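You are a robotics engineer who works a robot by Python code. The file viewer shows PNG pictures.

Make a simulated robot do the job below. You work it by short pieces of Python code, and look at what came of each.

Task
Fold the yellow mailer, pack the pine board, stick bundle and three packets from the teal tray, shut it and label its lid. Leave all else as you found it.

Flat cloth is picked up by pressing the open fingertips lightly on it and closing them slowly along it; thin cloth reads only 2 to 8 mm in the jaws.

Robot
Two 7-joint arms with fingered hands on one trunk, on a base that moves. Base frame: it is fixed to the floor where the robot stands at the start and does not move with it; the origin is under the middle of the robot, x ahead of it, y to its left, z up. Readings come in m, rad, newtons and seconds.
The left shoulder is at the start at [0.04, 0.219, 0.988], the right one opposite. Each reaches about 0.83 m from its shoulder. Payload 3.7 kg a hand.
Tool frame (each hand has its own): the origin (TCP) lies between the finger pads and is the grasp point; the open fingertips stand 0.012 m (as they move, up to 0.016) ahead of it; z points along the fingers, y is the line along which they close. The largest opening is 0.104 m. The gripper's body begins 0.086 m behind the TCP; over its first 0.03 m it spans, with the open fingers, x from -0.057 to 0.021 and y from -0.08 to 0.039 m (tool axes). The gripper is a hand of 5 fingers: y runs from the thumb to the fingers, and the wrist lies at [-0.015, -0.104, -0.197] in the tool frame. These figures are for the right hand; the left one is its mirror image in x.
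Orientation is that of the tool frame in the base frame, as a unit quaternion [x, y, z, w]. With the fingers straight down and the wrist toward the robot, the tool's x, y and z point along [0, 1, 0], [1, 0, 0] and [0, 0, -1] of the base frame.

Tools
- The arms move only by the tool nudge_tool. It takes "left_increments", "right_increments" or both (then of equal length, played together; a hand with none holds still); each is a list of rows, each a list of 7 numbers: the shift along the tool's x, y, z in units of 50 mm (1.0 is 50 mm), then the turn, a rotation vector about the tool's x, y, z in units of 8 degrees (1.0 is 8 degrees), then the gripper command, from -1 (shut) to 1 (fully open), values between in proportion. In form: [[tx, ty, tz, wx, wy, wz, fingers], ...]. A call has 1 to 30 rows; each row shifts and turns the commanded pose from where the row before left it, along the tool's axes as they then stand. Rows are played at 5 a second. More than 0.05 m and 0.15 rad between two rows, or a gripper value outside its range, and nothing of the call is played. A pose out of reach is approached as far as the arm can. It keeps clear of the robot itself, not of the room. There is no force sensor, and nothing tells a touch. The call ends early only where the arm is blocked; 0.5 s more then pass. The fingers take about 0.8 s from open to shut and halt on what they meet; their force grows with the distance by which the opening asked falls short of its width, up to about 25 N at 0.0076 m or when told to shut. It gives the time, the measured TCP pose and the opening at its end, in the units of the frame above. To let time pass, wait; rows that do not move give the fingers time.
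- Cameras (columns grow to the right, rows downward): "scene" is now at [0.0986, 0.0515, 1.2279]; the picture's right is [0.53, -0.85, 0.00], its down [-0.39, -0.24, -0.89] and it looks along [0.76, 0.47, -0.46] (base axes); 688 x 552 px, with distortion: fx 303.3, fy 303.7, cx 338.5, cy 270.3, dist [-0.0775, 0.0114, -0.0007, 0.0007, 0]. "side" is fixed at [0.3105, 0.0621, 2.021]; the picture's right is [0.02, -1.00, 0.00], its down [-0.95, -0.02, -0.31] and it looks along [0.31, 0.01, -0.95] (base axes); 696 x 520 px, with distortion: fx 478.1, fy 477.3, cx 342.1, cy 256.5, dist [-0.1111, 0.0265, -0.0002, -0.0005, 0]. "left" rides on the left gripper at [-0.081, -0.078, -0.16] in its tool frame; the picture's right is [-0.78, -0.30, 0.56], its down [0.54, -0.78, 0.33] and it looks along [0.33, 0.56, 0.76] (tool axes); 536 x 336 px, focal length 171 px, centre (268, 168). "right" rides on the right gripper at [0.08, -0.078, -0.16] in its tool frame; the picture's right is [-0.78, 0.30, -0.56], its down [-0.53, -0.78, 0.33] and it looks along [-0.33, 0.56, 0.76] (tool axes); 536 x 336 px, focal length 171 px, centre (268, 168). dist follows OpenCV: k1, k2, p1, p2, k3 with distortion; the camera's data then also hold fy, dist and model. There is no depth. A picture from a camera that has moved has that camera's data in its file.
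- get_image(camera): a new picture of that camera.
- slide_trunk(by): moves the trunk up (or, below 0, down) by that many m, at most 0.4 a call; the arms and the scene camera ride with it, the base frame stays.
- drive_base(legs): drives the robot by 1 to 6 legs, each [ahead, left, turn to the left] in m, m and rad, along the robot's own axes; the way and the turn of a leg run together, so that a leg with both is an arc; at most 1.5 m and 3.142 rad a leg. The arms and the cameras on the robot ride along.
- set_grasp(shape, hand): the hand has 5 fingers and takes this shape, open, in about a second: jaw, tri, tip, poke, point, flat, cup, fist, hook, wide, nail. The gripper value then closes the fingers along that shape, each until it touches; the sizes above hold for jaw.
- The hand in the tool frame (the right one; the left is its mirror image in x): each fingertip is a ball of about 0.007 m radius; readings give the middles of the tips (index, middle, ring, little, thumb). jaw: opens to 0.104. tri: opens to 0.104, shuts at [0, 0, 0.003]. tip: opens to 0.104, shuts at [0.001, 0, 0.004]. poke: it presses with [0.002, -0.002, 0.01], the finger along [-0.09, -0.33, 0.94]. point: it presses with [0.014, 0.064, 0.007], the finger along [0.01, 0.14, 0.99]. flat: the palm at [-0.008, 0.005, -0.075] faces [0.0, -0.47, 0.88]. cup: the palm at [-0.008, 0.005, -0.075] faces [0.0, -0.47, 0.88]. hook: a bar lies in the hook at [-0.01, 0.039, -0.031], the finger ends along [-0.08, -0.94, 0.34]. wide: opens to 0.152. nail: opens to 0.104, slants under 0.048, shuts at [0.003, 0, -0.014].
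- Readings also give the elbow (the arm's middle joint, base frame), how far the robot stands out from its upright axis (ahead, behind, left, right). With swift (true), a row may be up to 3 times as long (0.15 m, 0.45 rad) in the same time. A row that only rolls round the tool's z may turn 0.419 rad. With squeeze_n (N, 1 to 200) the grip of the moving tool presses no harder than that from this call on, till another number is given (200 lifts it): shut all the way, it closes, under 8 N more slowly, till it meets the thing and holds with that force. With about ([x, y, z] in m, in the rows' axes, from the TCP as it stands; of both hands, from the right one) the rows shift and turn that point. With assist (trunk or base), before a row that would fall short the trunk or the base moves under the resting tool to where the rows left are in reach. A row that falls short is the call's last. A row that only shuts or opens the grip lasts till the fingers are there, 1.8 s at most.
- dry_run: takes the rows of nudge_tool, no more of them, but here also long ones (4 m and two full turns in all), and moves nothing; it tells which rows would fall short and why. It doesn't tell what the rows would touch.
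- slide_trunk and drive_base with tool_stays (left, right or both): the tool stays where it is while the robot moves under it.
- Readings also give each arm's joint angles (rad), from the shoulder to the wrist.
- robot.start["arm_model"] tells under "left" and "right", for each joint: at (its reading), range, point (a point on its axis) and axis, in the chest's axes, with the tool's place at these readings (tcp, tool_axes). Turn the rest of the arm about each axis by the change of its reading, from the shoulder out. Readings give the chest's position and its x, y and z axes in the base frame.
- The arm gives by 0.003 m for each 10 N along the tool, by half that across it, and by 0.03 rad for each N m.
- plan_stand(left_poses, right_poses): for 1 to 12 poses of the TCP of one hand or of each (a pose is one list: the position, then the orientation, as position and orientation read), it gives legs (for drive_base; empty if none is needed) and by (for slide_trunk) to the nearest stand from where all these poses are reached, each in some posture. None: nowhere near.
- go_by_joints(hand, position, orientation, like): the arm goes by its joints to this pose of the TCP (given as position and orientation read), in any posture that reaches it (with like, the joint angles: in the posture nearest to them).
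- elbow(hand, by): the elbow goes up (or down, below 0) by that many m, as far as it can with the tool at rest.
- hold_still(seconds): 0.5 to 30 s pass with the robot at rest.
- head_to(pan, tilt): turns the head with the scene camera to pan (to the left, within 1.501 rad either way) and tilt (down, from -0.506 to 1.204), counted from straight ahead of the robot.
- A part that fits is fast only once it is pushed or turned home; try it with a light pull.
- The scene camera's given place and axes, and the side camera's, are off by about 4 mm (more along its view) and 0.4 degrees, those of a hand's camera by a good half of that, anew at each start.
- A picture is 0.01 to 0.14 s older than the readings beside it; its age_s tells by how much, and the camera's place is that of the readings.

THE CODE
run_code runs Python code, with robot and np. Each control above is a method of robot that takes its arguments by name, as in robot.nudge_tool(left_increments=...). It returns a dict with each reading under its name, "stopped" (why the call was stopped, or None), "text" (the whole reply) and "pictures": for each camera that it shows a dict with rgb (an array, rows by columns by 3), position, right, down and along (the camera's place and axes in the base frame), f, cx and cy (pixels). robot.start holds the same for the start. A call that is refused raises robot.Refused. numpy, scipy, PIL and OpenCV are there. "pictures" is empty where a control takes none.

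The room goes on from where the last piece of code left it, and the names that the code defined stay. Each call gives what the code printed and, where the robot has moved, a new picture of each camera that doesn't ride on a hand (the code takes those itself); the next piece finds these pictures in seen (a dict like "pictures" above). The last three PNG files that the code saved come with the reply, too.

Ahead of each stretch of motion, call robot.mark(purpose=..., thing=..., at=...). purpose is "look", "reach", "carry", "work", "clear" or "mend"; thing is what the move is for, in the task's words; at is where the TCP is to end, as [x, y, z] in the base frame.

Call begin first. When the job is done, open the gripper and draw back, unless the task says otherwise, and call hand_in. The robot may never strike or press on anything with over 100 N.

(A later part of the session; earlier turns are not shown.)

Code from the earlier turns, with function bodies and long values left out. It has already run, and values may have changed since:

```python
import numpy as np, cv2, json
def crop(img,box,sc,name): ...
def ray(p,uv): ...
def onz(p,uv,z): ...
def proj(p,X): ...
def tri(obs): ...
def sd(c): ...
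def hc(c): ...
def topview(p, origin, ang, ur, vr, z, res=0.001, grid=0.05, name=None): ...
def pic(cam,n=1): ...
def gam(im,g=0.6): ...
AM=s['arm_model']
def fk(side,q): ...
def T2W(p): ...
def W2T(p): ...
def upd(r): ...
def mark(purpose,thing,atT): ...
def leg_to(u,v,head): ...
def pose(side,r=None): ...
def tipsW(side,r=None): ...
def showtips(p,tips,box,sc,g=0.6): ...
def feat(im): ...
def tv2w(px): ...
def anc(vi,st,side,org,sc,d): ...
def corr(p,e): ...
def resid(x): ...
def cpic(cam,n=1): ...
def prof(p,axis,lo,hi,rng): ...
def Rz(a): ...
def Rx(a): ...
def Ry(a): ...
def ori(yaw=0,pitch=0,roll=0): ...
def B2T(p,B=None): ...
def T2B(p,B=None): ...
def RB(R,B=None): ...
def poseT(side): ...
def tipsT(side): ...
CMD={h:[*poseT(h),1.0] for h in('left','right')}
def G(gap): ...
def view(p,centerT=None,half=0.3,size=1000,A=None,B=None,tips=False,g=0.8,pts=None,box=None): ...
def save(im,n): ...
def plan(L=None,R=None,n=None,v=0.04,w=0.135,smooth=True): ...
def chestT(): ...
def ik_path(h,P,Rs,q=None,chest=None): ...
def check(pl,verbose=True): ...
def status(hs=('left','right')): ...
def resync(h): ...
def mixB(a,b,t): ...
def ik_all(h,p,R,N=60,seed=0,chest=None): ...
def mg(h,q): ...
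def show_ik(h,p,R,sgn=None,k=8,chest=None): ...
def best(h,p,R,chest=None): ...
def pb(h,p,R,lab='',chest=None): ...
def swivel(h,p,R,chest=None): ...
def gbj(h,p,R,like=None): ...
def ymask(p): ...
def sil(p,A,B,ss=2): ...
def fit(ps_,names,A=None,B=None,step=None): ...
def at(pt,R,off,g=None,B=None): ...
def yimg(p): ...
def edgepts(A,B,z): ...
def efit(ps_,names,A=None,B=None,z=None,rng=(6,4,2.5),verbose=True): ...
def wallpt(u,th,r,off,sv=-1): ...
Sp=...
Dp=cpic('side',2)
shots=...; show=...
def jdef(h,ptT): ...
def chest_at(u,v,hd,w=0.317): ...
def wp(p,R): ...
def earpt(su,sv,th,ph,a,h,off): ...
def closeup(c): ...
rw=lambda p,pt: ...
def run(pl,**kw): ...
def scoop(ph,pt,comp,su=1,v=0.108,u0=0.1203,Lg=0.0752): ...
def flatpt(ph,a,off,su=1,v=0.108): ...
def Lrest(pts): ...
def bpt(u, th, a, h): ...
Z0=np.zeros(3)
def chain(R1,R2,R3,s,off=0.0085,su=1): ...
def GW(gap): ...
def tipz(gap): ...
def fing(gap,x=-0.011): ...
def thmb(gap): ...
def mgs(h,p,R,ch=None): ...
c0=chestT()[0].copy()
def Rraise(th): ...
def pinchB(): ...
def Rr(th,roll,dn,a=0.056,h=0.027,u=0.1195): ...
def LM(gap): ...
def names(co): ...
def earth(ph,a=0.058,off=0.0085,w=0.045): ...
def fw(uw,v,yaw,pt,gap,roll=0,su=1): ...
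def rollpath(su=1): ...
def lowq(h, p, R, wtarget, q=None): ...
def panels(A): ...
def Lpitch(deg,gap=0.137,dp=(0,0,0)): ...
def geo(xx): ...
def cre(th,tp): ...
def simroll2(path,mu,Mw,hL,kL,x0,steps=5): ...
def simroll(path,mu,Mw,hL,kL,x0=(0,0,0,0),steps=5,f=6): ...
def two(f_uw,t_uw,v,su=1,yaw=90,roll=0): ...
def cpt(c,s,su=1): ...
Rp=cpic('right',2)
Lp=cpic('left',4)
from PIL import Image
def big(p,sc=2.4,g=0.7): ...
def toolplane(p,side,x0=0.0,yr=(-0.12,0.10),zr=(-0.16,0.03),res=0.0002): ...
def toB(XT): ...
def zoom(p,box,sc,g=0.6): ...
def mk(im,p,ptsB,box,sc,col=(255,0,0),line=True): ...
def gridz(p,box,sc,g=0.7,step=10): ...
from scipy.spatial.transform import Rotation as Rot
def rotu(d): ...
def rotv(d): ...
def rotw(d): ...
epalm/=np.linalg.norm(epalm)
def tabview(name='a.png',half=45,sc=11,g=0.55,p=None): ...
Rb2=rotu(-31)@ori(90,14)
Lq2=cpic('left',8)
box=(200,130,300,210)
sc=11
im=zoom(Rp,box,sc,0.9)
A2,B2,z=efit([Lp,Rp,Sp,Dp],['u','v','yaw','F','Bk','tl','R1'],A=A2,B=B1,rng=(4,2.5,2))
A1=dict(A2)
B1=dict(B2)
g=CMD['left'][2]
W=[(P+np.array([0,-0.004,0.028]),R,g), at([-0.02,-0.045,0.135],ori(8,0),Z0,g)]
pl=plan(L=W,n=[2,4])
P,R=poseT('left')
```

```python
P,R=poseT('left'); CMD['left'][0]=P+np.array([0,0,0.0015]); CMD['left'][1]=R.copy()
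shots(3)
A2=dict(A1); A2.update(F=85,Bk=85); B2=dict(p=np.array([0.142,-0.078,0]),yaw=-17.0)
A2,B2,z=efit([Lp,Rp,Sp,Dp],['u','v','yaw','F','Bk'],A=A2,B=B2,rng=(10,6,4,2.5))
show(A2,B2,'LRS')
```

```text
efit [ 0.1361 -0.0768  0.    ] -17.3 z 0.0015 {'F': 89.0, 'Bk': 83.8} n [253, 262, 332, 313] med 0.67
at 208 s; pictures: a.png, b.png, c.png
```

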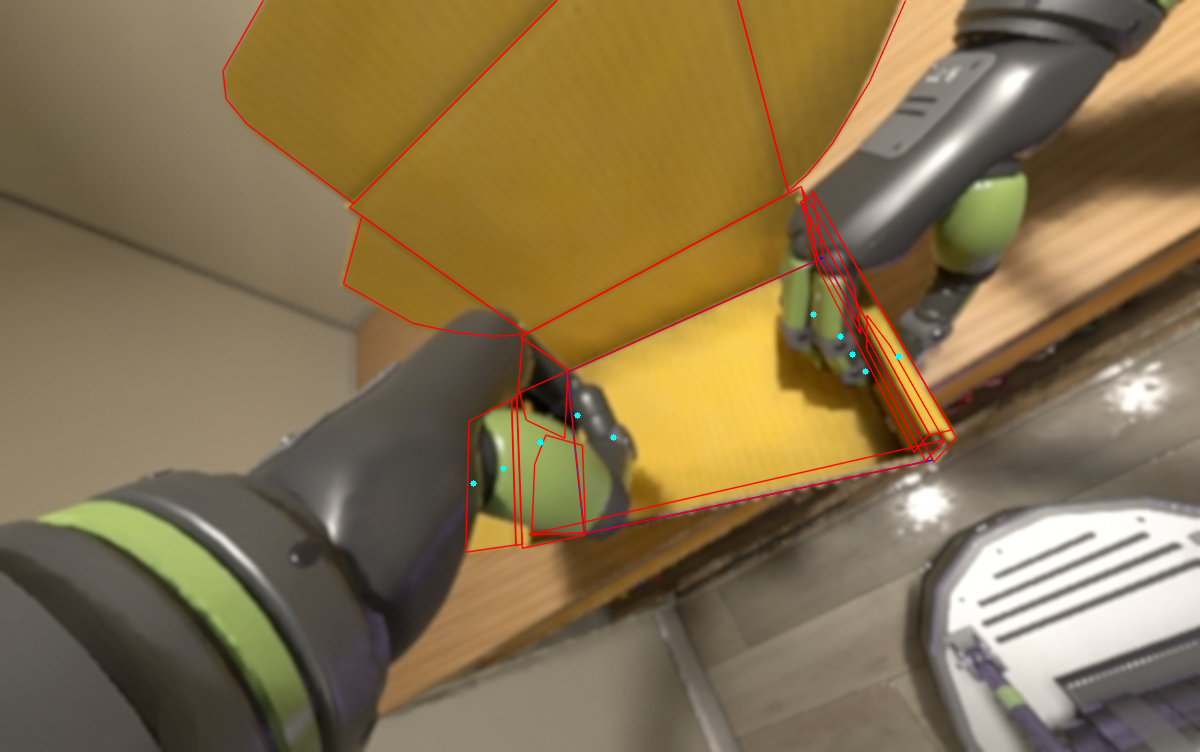

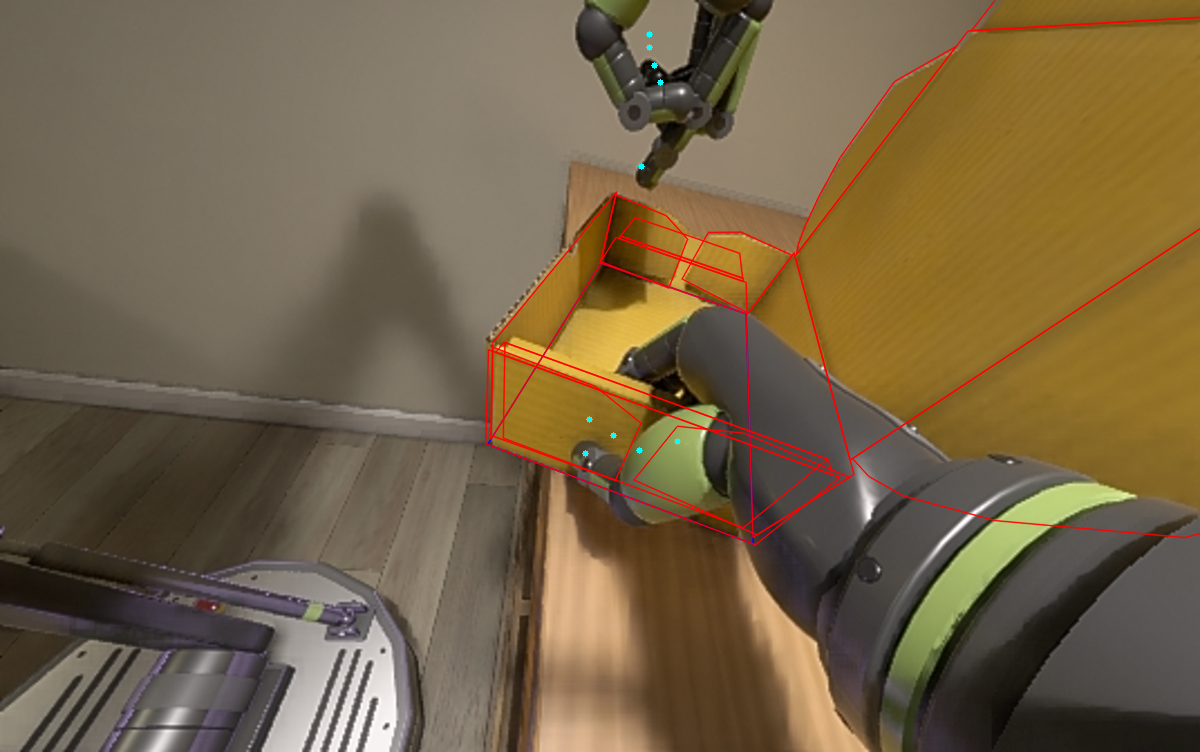

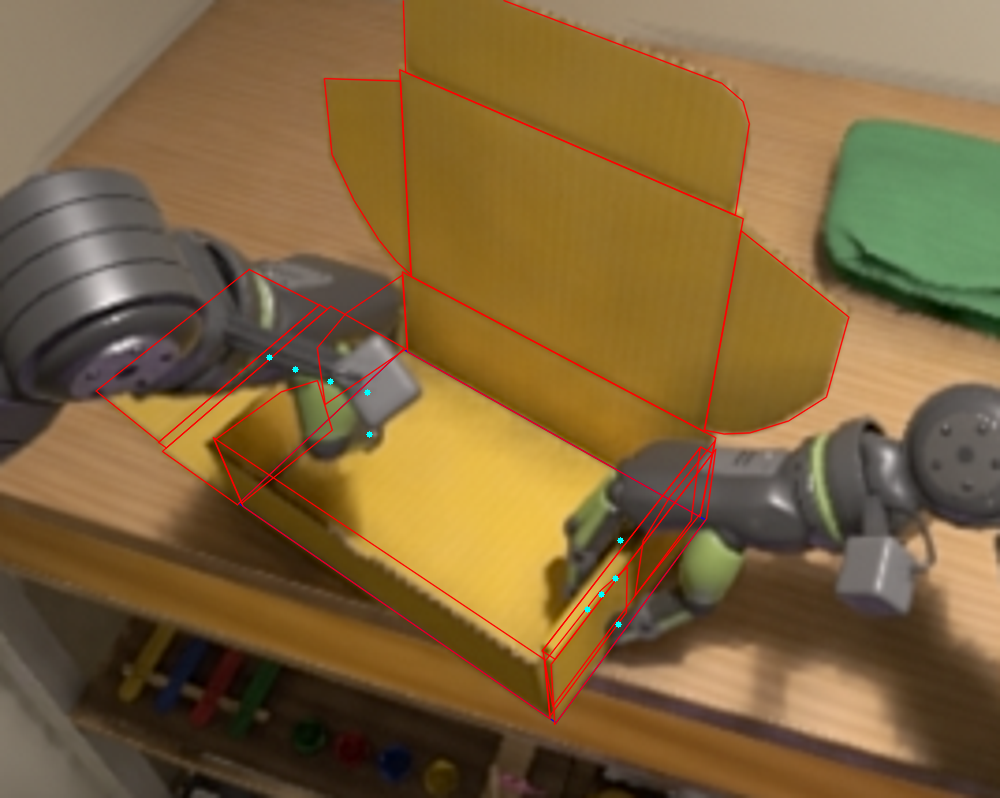

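```python
BOX=dict(B2); A1=dict(A2); B1=dict(B2)
P,R=poseT('right'); print('tcp in box',T2B(P))
dyaw=12.0; Pn=np.array([0.251,-0.088,0.0315]); Q=rotw(dyaw)
Bn=dict(p=np.array([*(Pn+Q@(BOX['p']-P))[:2],0.0]),yaw=BOX['yaw']+dyaw); print(Bn)
PKL=np.array([-0.0019,0.0041,0.0034])
mark('carry','yellow mailer',Pn)
tL=at([0.1165,-0.062,0.110],ori(0,0),PKL,1.0,B=Bn)
mid=((CMD['left'][0]+tL[0])/2+np.array([0,-0.02,0.008]),Rot.from_matrix([CMD['left'][1],tL[1]]).mean().as_matrix(),1.0)
tR=(Pn,Q@R,-1)
pl=plan(L=[mid,tL],R=[tR,tR],n=[4,4]); check(pl)
```

```text
tcp in box [ 0.12232062 -0.02235871  0.0323    ]
{'p': array([ 0.13126757, -0.05443827,  0.        ]), 'yaw': np.float64(-5.299895476445144)}
left 8 rows; ik err 0.0002 q end [ 0.57  0.54 -0.76  2.36  0.38 -1.84  0.9 ] elbow min u,w -0.112 0.153 max v -0.323 wrist min u,w 0.082 0.311
right 8 rows; ik err 0.0002 q end [ 0.84  0.05 -0.86  1.02  1.57 -1.33 -0.81] elbow min u,w 0.573 0.139 max v -0.238 wrist min u,w 0.4 0.174
dry: every row is in reach
at 208 s; pictures: scene, side
```

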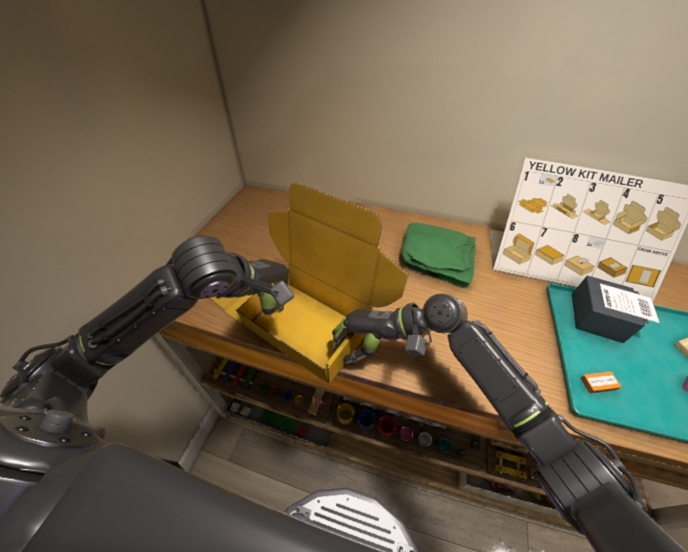

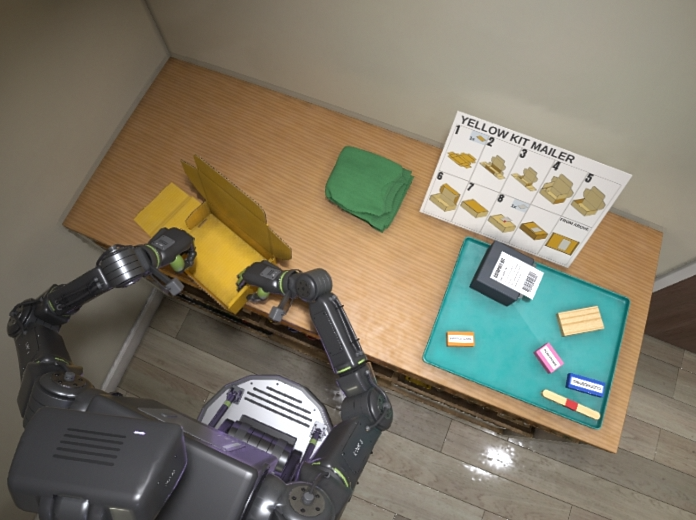

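```python
try:
    print([j['range'] for j in AM['left']['joints']])
except Exception as e:
    print(type(AM), list(AM['left'].keys()) if isinstance(AM['left'],dict) else AM['left'][:1])
for yw,pt in ((0,6),(-15,4),(-25,4),(-15,10)):
    t_=at([0.1165,-0.062,0.07],ori(yw,pt),PKL,1.0,B=Bn)
    pl=plan(L=[mid,t_],n=[4,5]); print(yw,pt); check(pl)
    Rb_=ori(yw,pt); 
    pts=np.array([[-0.023,0.041,-0.03],[0.058,0.041,-0.035],[0.058,0.039,-0.086],[-0.021,0.039,-0.086]])
    print(np.round((pts-PKL)@Rb_.T+[0.1165,-0.062,0.083],3).tolist())
```

```text
<class 'dict'> ['at', 'range', 'point', 'axis', 'slides', 'tcp', 'tool_axes']
0 6
left 9 rows; ik err 0.0002 q end [ 0.39  0.58 -0.81  2.36  0.14 -1.63  0.9 ] elbow min u,w -0.112 0.133 max v -0.358 wrist min u,w 0.082 0.258
dry: every row is in reach
[[0.138, -0.029, 0.12], [0.057, -0.029, 0.125], [0.057, -0.037, 0.176], [0.136, -0.037, 0.176]]
-15 4
left 9 rows; ik err 0.0002 q end [ 0.38  0.66 -0.71  2.33  0.39 -1.46  0.65] elbow min u,w -0.112 0.146 max v -0.361 wrist min u,w 0.082 0.263
dry: every row is in reach
[[0.146, -0.034, 0.119], [0.067, -0.014, 0.124], [0.066, -0.019, 0.175], [0.142, -0.039, 0.175]]
-25 4
left 9 rows; ik err 0.0002 q end [ 0.38  0.71 -0.67  2.3   0.55 -1.35  0.47] elbow min u,w -0.112 0.155 max v -0.364 wrist min u,w 0.082 0.263
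dry: every row is in reach
[[0.15, -0.04, 0.119], [0.077, -0.006, 0.124], [0.074, -0.011, 0.175], [0.146, -0.044, 0.175]]
-15 10
left 9 rows; ik err 0.0002 q end [ 0.3   0.7  -0.71  2.37  0.28 -1.34  0.67] elbow min u,w -0.112 0.144 max v -0.364 wrist min u,w 0.082 0.249
dry: every row is in reach
[[0.145, -0.038, 0.122], [0.066, -0.018, 0.127], [0.064, -0.028, 0.177], [0.14, -0.049, 0.177]]
at 208 s; pictures: scene, side
```

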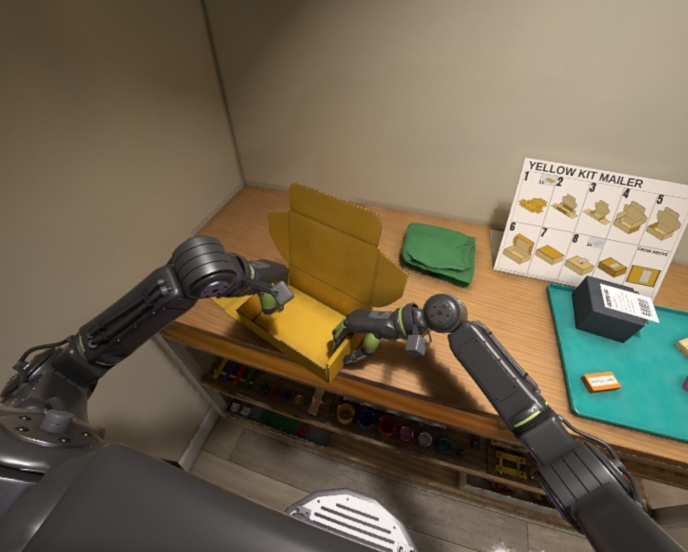

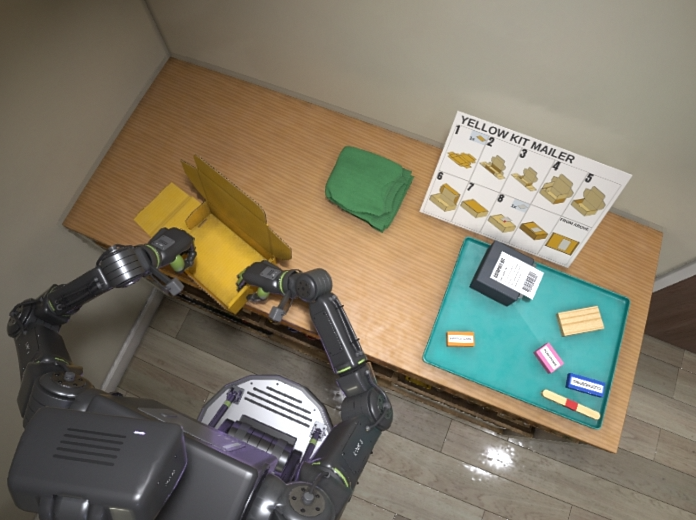

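```python
RbL=ori(-8,2)
tL=at([0.1165,-0.064,0.102],RbL,PKL,1.0,B=Bn)
mid=((CMD['left'][0]+tL[0])/2+np.array([0,-0.022,0.010]),Rot.from_matrix([CMD['left'][1],tL[1]]).mean().as_matrix(),1.0)
pl=plan(L=[mid,tL],R=[tR,tR],n=[4,4])
run(pl,squeeze_n=19)
shots(3)
A2=dict(A1); A2.update(F=86,Bk=84)
A2,B2,z=efit([Lp,Rp,Sp,Dp],['u','v','yaw','F','Bk'],A=A2,B=Bn,rng=(10,6,4,2.5))
BOX=dict(B2); A1=dict(A2); B1=dict(B2)
show(A2,B2,'LRS')
print(T2B(tipsT('right'))); print(T2B(tipsT('left'))[0])
```

```text
TEXT: ["left joints allow a turn about the tool's z of: [4.189, -0.349]", "right joints allow a turn about the tool's z of: [1.745, -0.524]"]
left T [ 0.2422 -0.1329  0.1045] err mm [ 3.6 -0.4 -0.8] deg [ 0.  -0.   0.1] gap 0.0 q [0.487, 0.564, -0.721, 2.363, 0.375, -1.709, 0.757] elbow [-0.02 -0.34  0.14]
right T [ 0.2523 -0.0889  0.0308] err mm [ 1.3 -0.9 -0.7] deg [-1.   1.  -1.4] gap 0.0125 q [0.82, 0.061, -0.841, 1.033, 1.574, -1.323, -0.801] elbow [ 0.58 -0.24  0.17]
efit [ 0.1339 -0.0472  0.    ] -11.6 z 0.0015 {'F': 89.3, 'Bk': 83.1} n [277, 221, 306, 302] med 0.8
[[ 0.11190204 -0.02563824  0.03424542]
 [ 0.11155813 -0.01028661  0.02796934]
 [ 0.11058956  0.00536045  0.02096353]
 [ 0.10052969  0.02464351  0.02796728]
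 [ 0.13148458 -0.0202347   0.03004354]]
[ 0.12542833 -0.06147177  0.10212792]
at 211 s; pictures: scene, side, a.png, b.png, c.png
```

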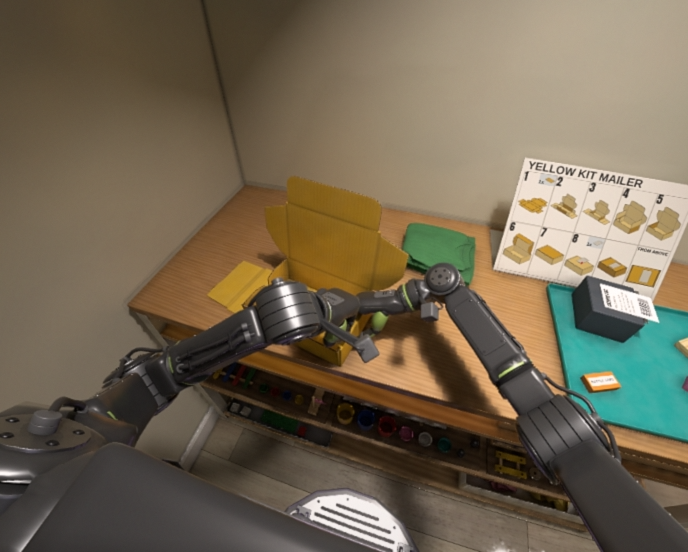

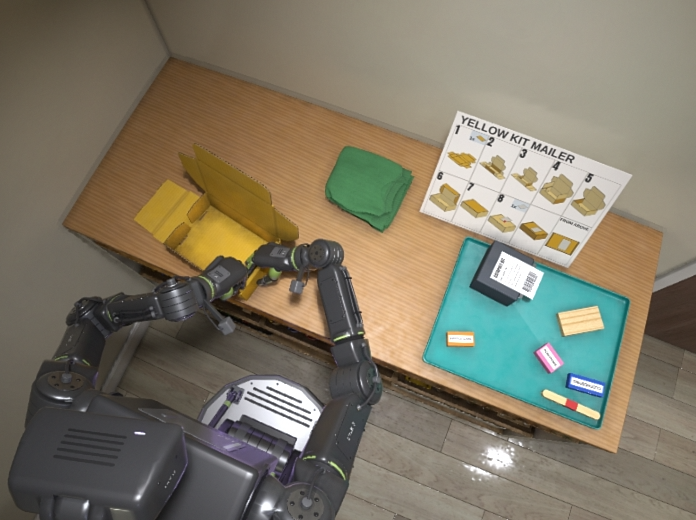

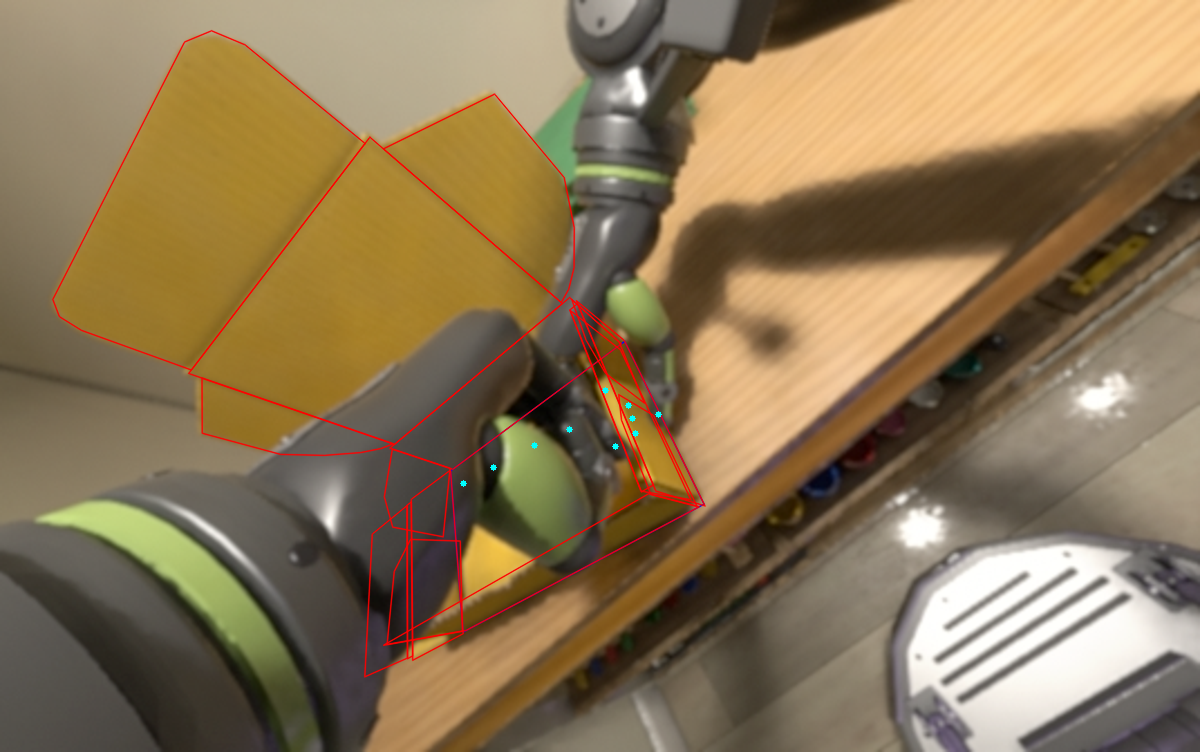

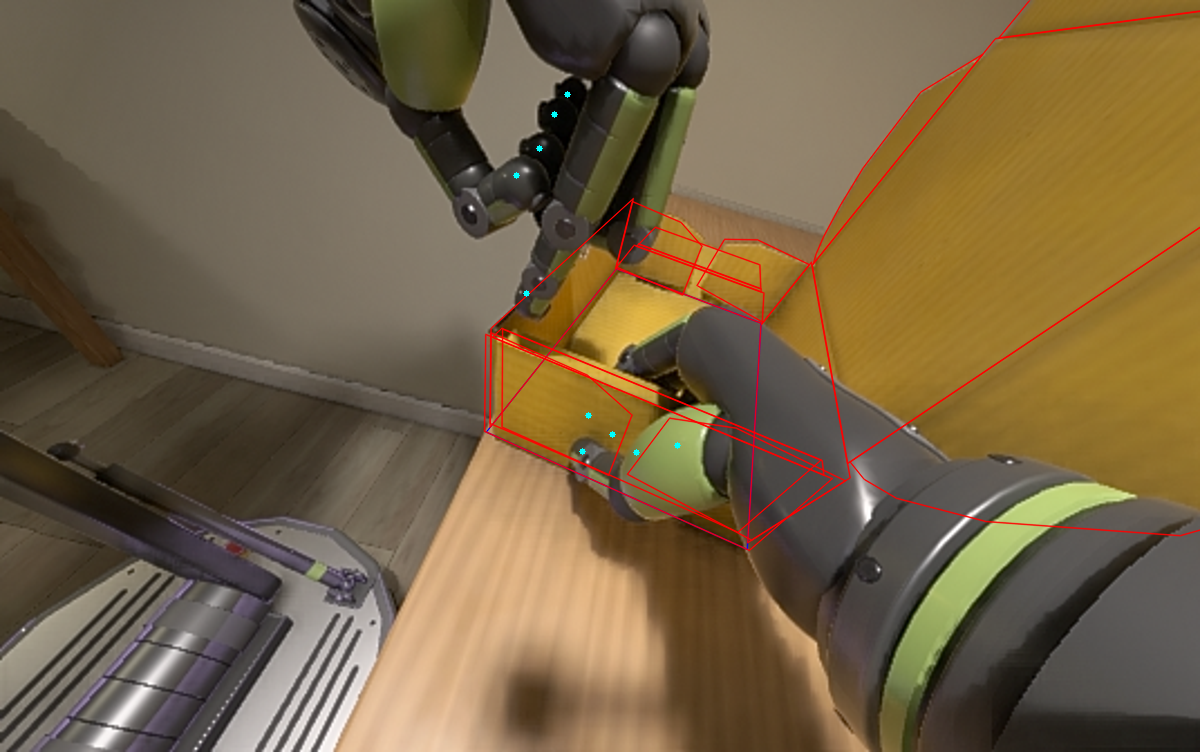

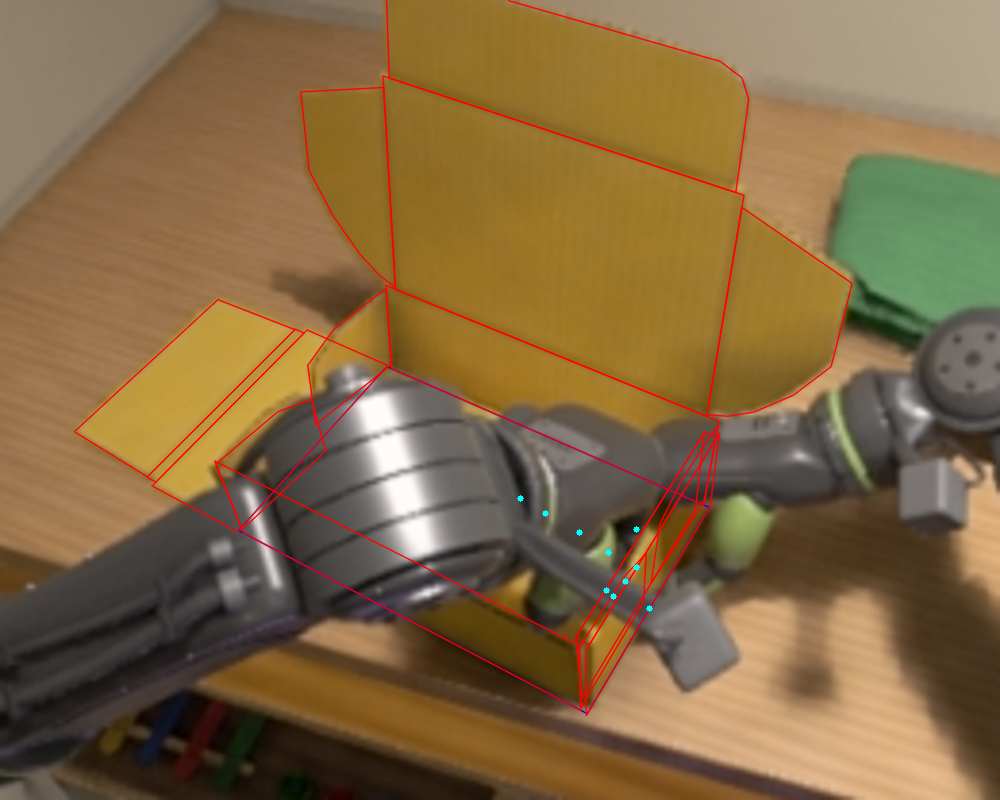

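```python
Image.fromarray(gridz(Lp,(255,170,325,240),14,step=5)).save('a.png')
Image.fromarray(gridz(Rp,(205,110,285,180),13,step=5)).save('b.png')
```

```text
at 211 s; pictures: a.png, b.png
```

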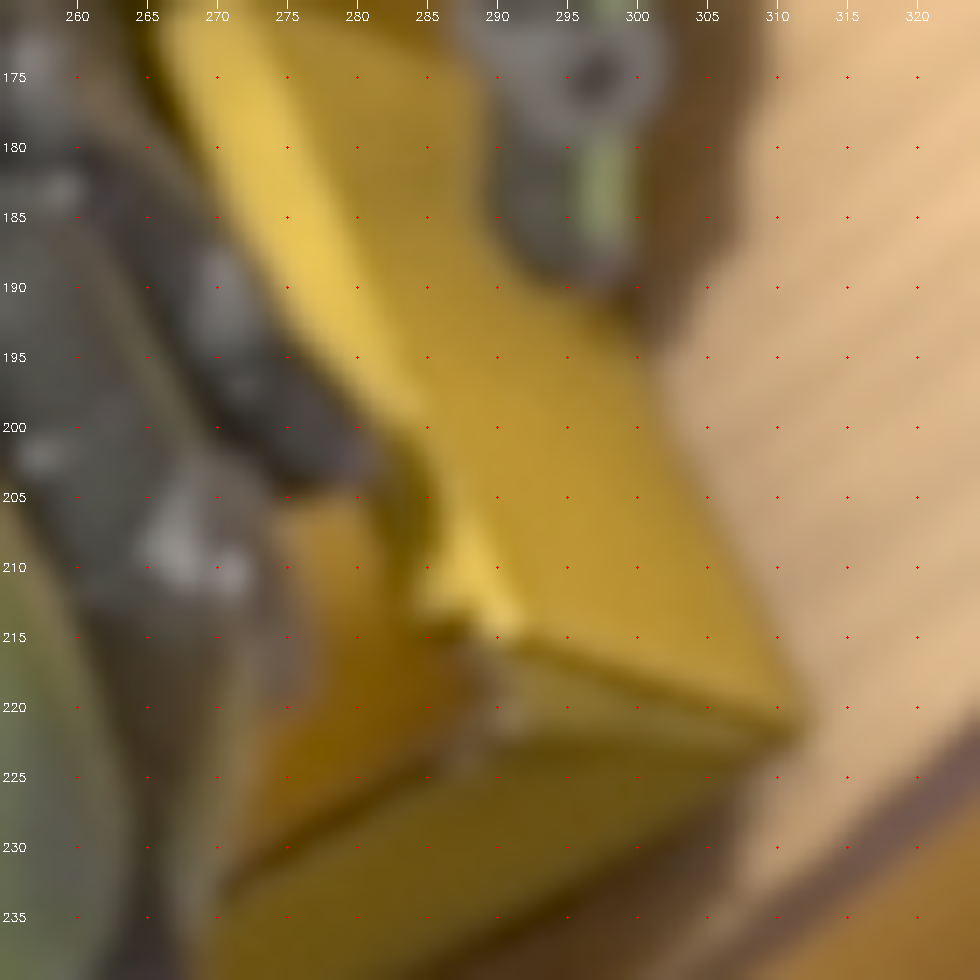

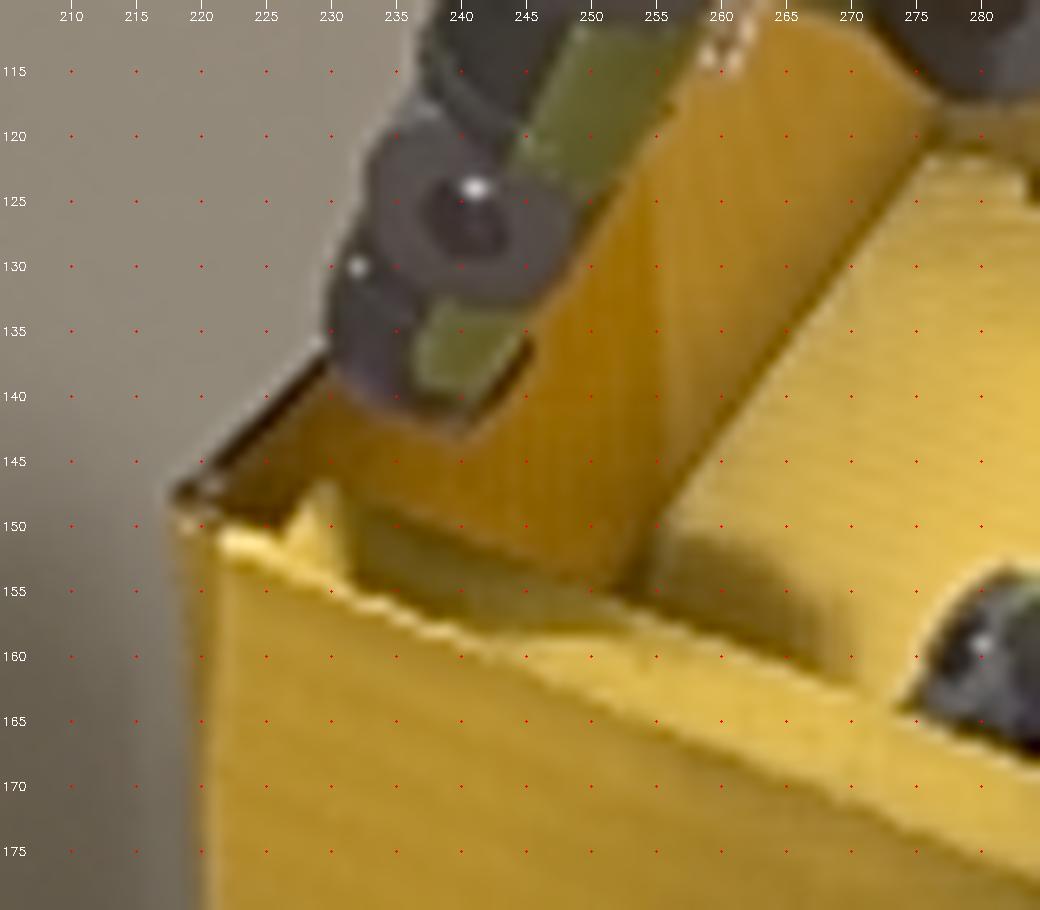

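```python
def triB(obs):
    r_=tri(obs)
    X=r_[0] if isinstance(r_,tuple) else r_
    return np.round(T2B(W2T(np.array(X))),4), (r_[1:] if isinstance(r_,tuple) else None)
print('spine inner corner',triB([(Lp,(283.8,214.3)),(Rp,(229.0,146.4))]))
print('spine outer corner',triB([(Lp,(288.0,213.3)),(Rp,(226.0,151.2))]))
print('outer wall top corner',triB([(Lp,(292.0,215.3)),(Rp,(221.2,151.8))]))
print('front wall top corner',triB([(Lp,(288.5,224.0)),(Rp,(217.8,147.8))]))
print('L tip',triB([(Lp,(276.3,199.5)),(Rp,(237.3,134.5))]))
print('R thumb',triB([(Lp,(295.0,184.5)),(Rp,(262.0,203))]))
```

```text
spine inner corner (array([ 0.117 , -0.0709,  0.0755]), ([array([-0.2, -0. ]), array([-0.2,  0.1])],))
spine outer corner (array([ 0.1215, -0.0713,  0.0721]), ([array([0.1, 0. ]), array([ 0.1, -0. ])],))
outer wall top corner (array([ 0.1247, -0.0754,  0.0711]), ([array([-0.3, -0. ]), array([-0.3,  0.2])],))
front wall top corner (array([ 0.1167, -0.0828,  0.0689]), ([array([1.1, 0.2]), array([ 1. , -0.7])],))
L tip (array([ 0.1248, -0.06  ,  0.0985]), ([array([-0.6, -0.2]), array([-0.6,  0.5])],))
R thumb (array([ 0.1323, -0.0185,  0.0287]), ([array([-0.7, -0.1]), array([-0.8,  0.6])],))
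at 211 s; pictures: none, as the robot has not moved
```

```python
mark('work','top of the right inner wall of the mailer',B2T(np.array([0.1165,-0.062,0.080])))
tip=tipsT('left')[0]; c=CMD['left']
def Ltip(ptB): 
    return (c0[0]+(B2T(np.array(ptB,float))-tip0),c0[1],1.0)
c0=[np.array(c[0]),np.array(c[1])]; tip0=tip.copy()
W=[Ltip([0.1170,-0.062,0.092]),Ltip([0.1168,-0.062,0.084]),Ltip([0.1168,-0.063,0.068])]
pl=plan(L=W,n=[2,1,4]); 
run(pl)
shots(3)
print(T2B(tipsT('left'))[0]); P,R=poseT('left'); print(((tipsT('left')-P)@R)[0]); print(T2B(tipsT('right')))
Image.fromarray(gridz(Lp,(245,165,315,235),14,step=5)).save('a.png')
Image.fromarray(gridz(Rp,(205,110,285,180),13,step=5)).save('b.png')
```

```text
TEXT: ["left joints allow a turn about the tool's z of: [4.189, -1.047]"]
left T [ 0.2284 -0.131   0.0708] err mm [-1.4  1.4 -0.3] deg [0.1 0.  0.1] gap 0.0 q [0.391, 0.625, -0.719, 2.325, 0.333, -1.567, 0.74] elbow [-0.04 -0.37  0.14]
[ 0.11152111 -0.06232102  0.06842493]
[-0.0021  0.0007  0.0024]
[[ 0.11212372 -0.02559817  0.03437916]
 [ 0.11178041 -0.01025383  0.02808523]
 [ 0.1108113   0.00538555  0.02106238]
 [ 0.10078016  0.02468517  0.02806175]
 [ 0.13170268 -0.02021554  0.03013399]]
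at 212 s; pictures: scene, side, a.png, b.png
```

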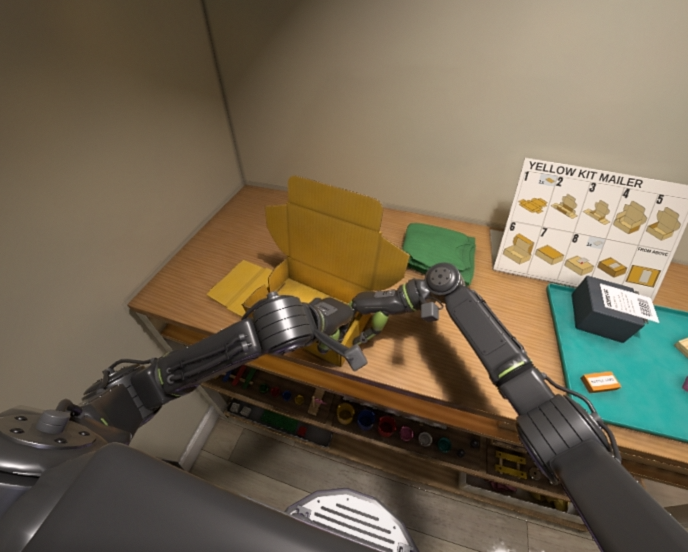

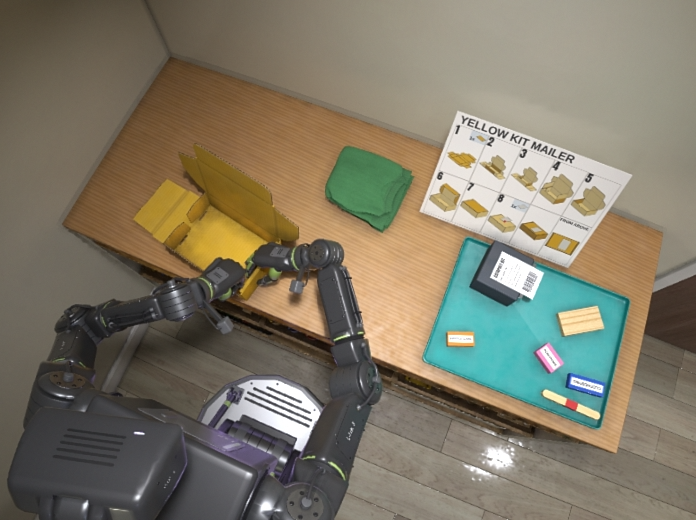

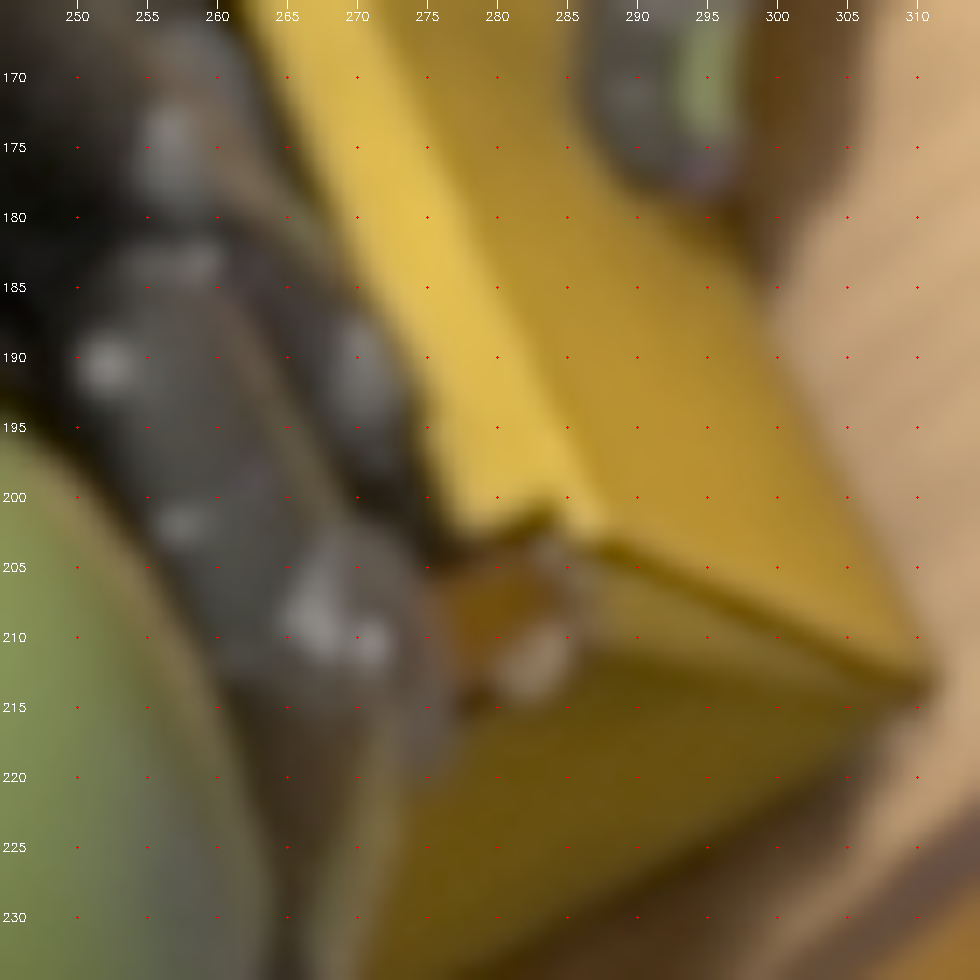

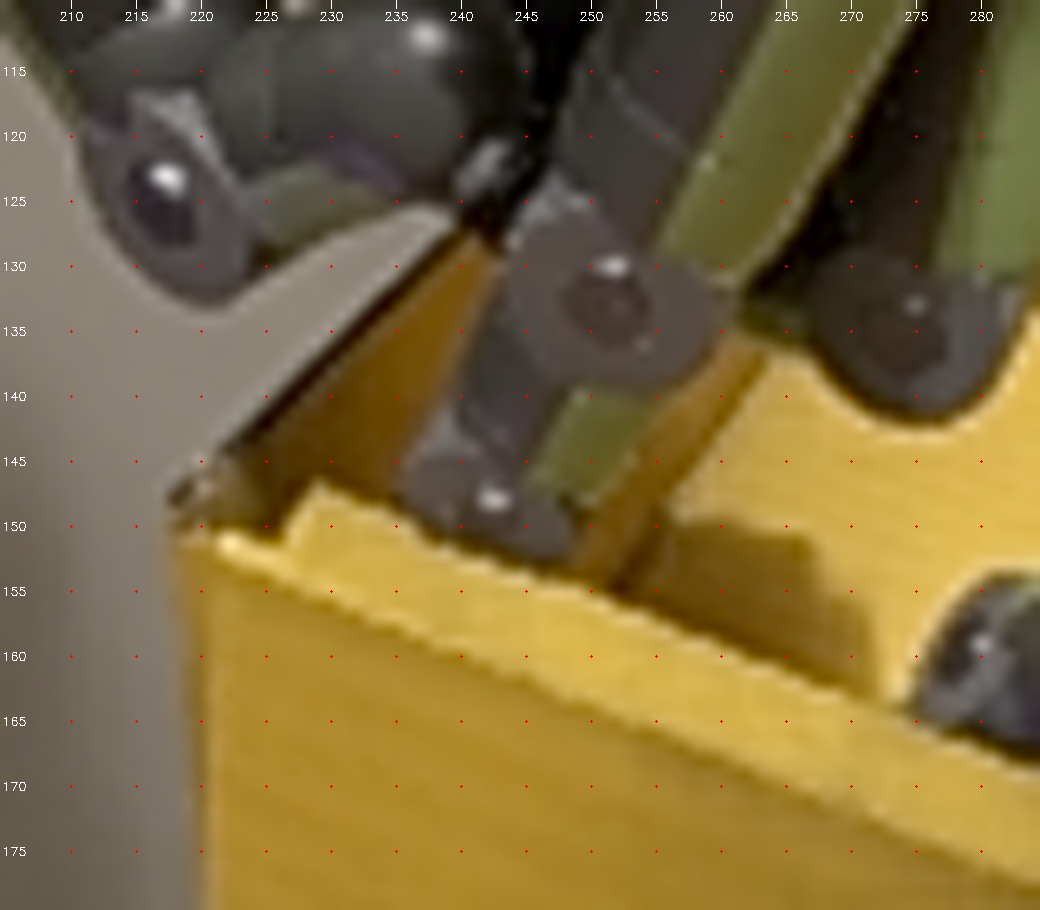

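```python
mark('mend','top of the right inner wall of the mailer',B2T(np.array([0.1178,-0.062,0.088])))
tip0=tipsT('left')[0].copy(); c=CMD['left']; c0=[np.array(c[0]),np.array(c[1])]
W=[Ltip([0.1115,-0.062,0.086]),Ltip([0.1165,-0.062,0.0895])]
pl=plan(L=W,n=[2,1]); run(pl)
shots(3)
print(T2B(tipsT('left'))[0]); P,R=poseT('left'); print(((tipsT('left')-P)@R)[0]); print(T2B(tipsT('right')))
Image.fromarray(gridz(Lp,(245,165,315,235),14,step=5)).save('a.png')
Image.fromarray(gridz(Rp,(205,110,285,180),13,step=5)).save('b.png')
```

```text
TEXT: ["left joints allow a turn about the tool's z of: [4.189, -0.524]"]
left T [ 0.2355 -0.1325  0.0915] err mm [ 0.8  0.6 -0.7] deg [ 0.  -0.  -0.2] gap 0.0 q [0.443, 0.592, -0.714, 2.353, 0.361, -1.653, 0.745] elbow [-0.03 -0.36  0.14]
[ 0.11989366 -0.06325703  0.08859649]
[-0.0032 -0.0002  0.0029]
[[ 0.11200431 -0.02560527  0.03435821]
 [ 0.11162723 -0.01026532  0.02805553]
 [ 0.11062495  0.0053674   0.02102251]
 [ 0.10052092  0.02464006  0.02799123]
 [ 0.13157546 -0.02016534  0.03015022]]
at 213 s; pictures: scene, side, a.png, b.png
```

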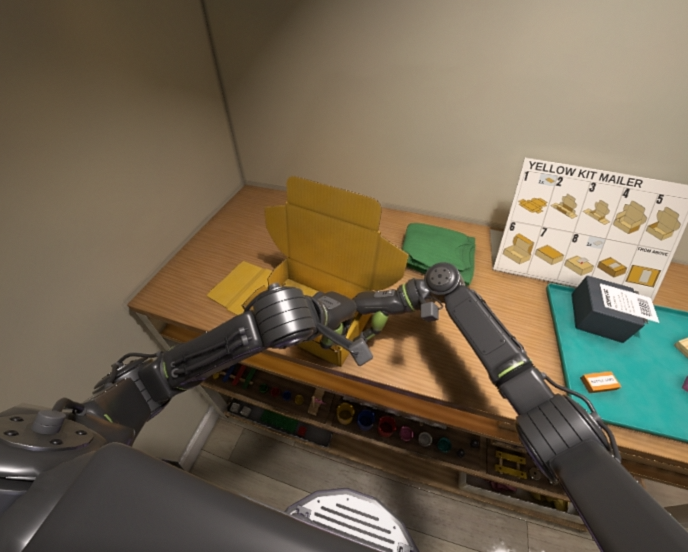

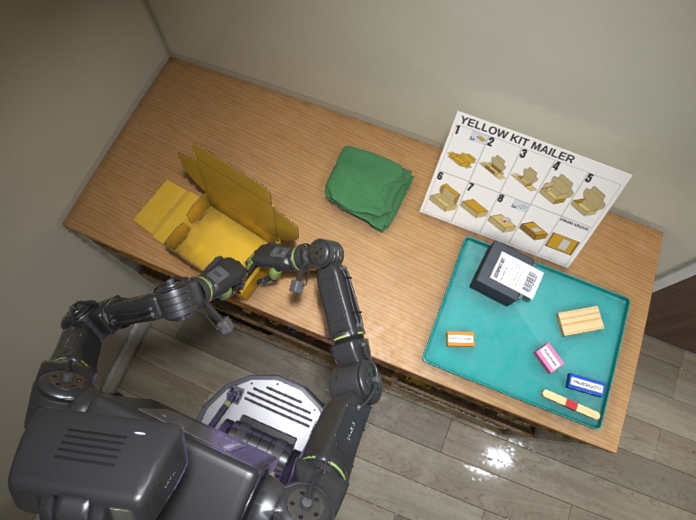

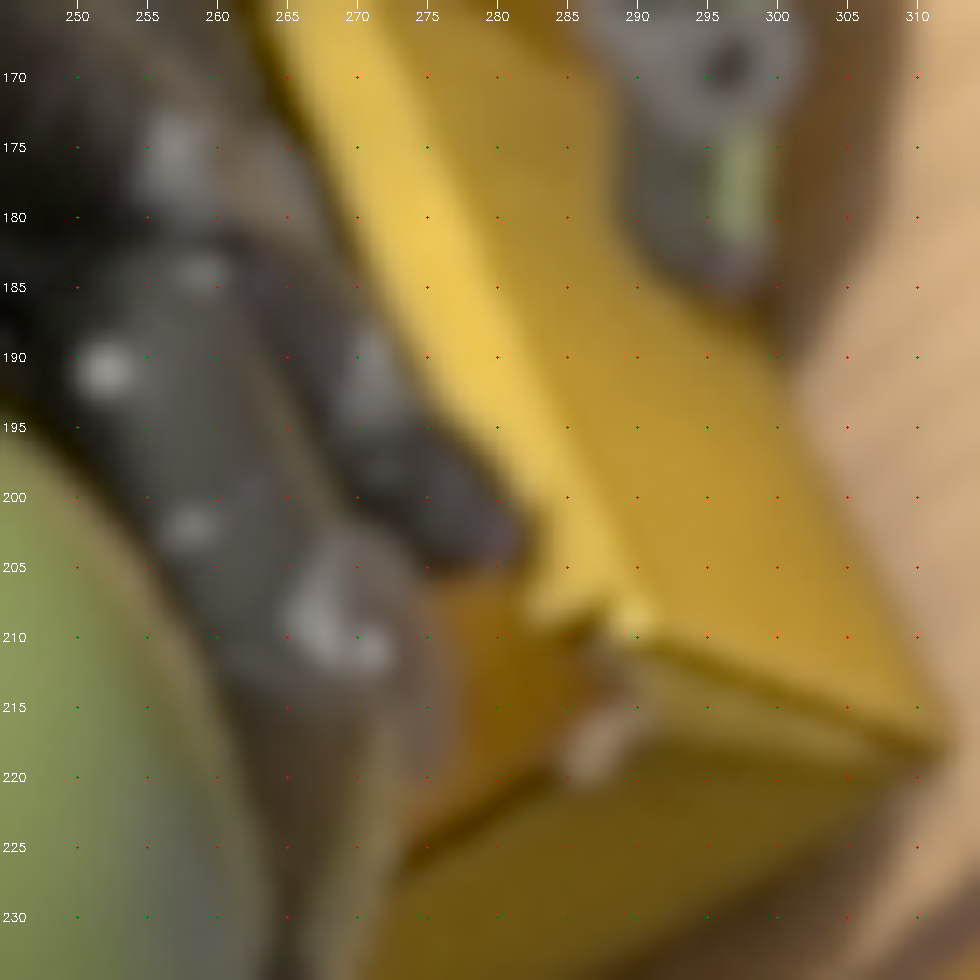

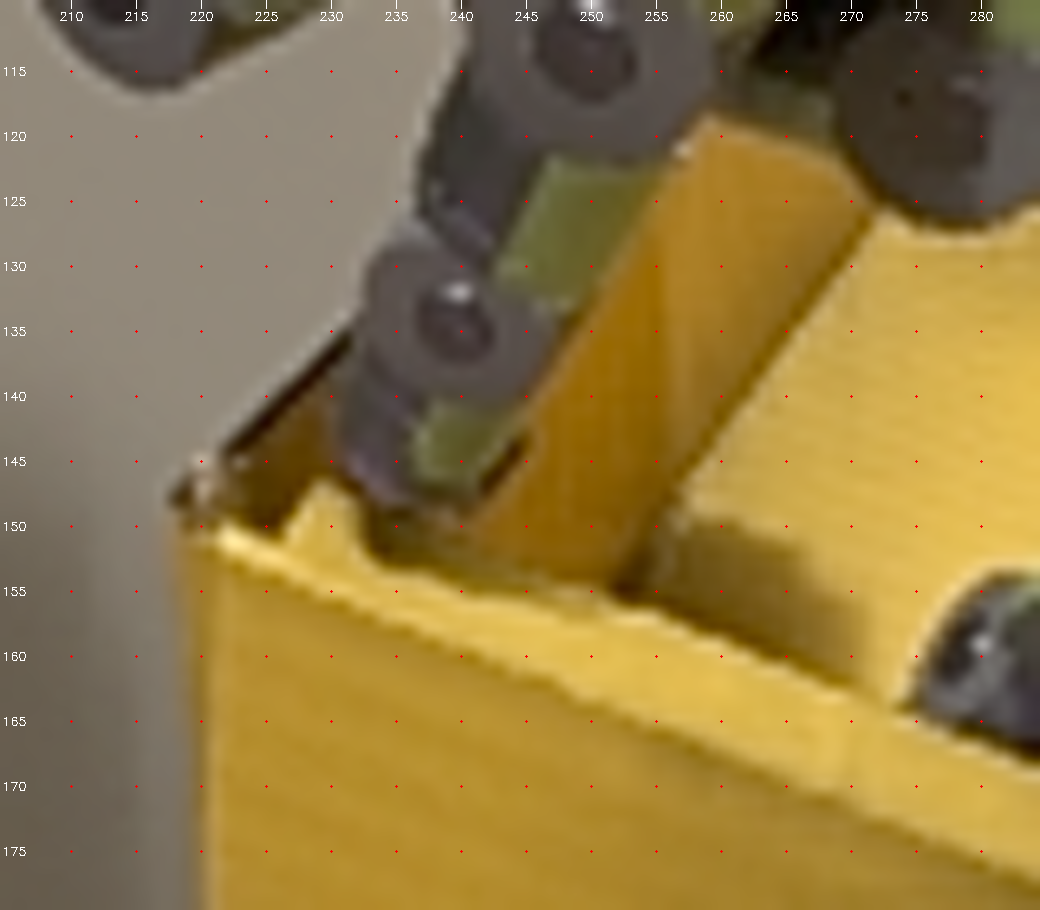

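```python
mark('work','top of the right inner wall of the mailer',B2T(np.array([0.118,-0.063,0.080])))
c=CMD['left']
pl=plan(L=[(c[0]+np.array([0,0,-0.019]),c[1],1.0)],n=[5]); run(pl)
shots(3)
print(T2B(tipsT('left'))[0]); P,R=poseT('left'); print(((tipsT('left')-P)@R)[0]); print(T2B(tipsT('right')))
Image.fromarray(gridz(Lp,(245,165,315,235),14,step=5)).save('a.png')
Image.fromarray(gridz(Rp,(205,110,285,180),13,step=5)).save('b.png')
```

```text
TEXT: ["left joints allow a turn about the tool's z of: [4.189, -0.873]"]
left T [ 0.2354 -0.1285  0.0865] err mm [ 0.7  4.5 13.3] deg [ 1.3 -0.5  0.1] gap 0.0 q [0.419, 0.6, -0.716, 2.342, 0.333, -1.602, 0.745] elbow [-0.04 -0.36  0.14]
[ 0.11890198 -0.06153415  0.08467936]
[-0.0032 -0.0023  0.0017]
[[ 0.11234248 -0.02539159  0.03335177]
 [ 0.11163684 -0.01133882  0.02759055]
 [ 0.11068012  0.00429112  0.02054499]
 [ 0.1005571   0.02357481  0.0274554 ]
 [ 0.13047913 -0.02023846  0.02909535]]
at 215 s; pictures: scene, side, a.png, b.png
```

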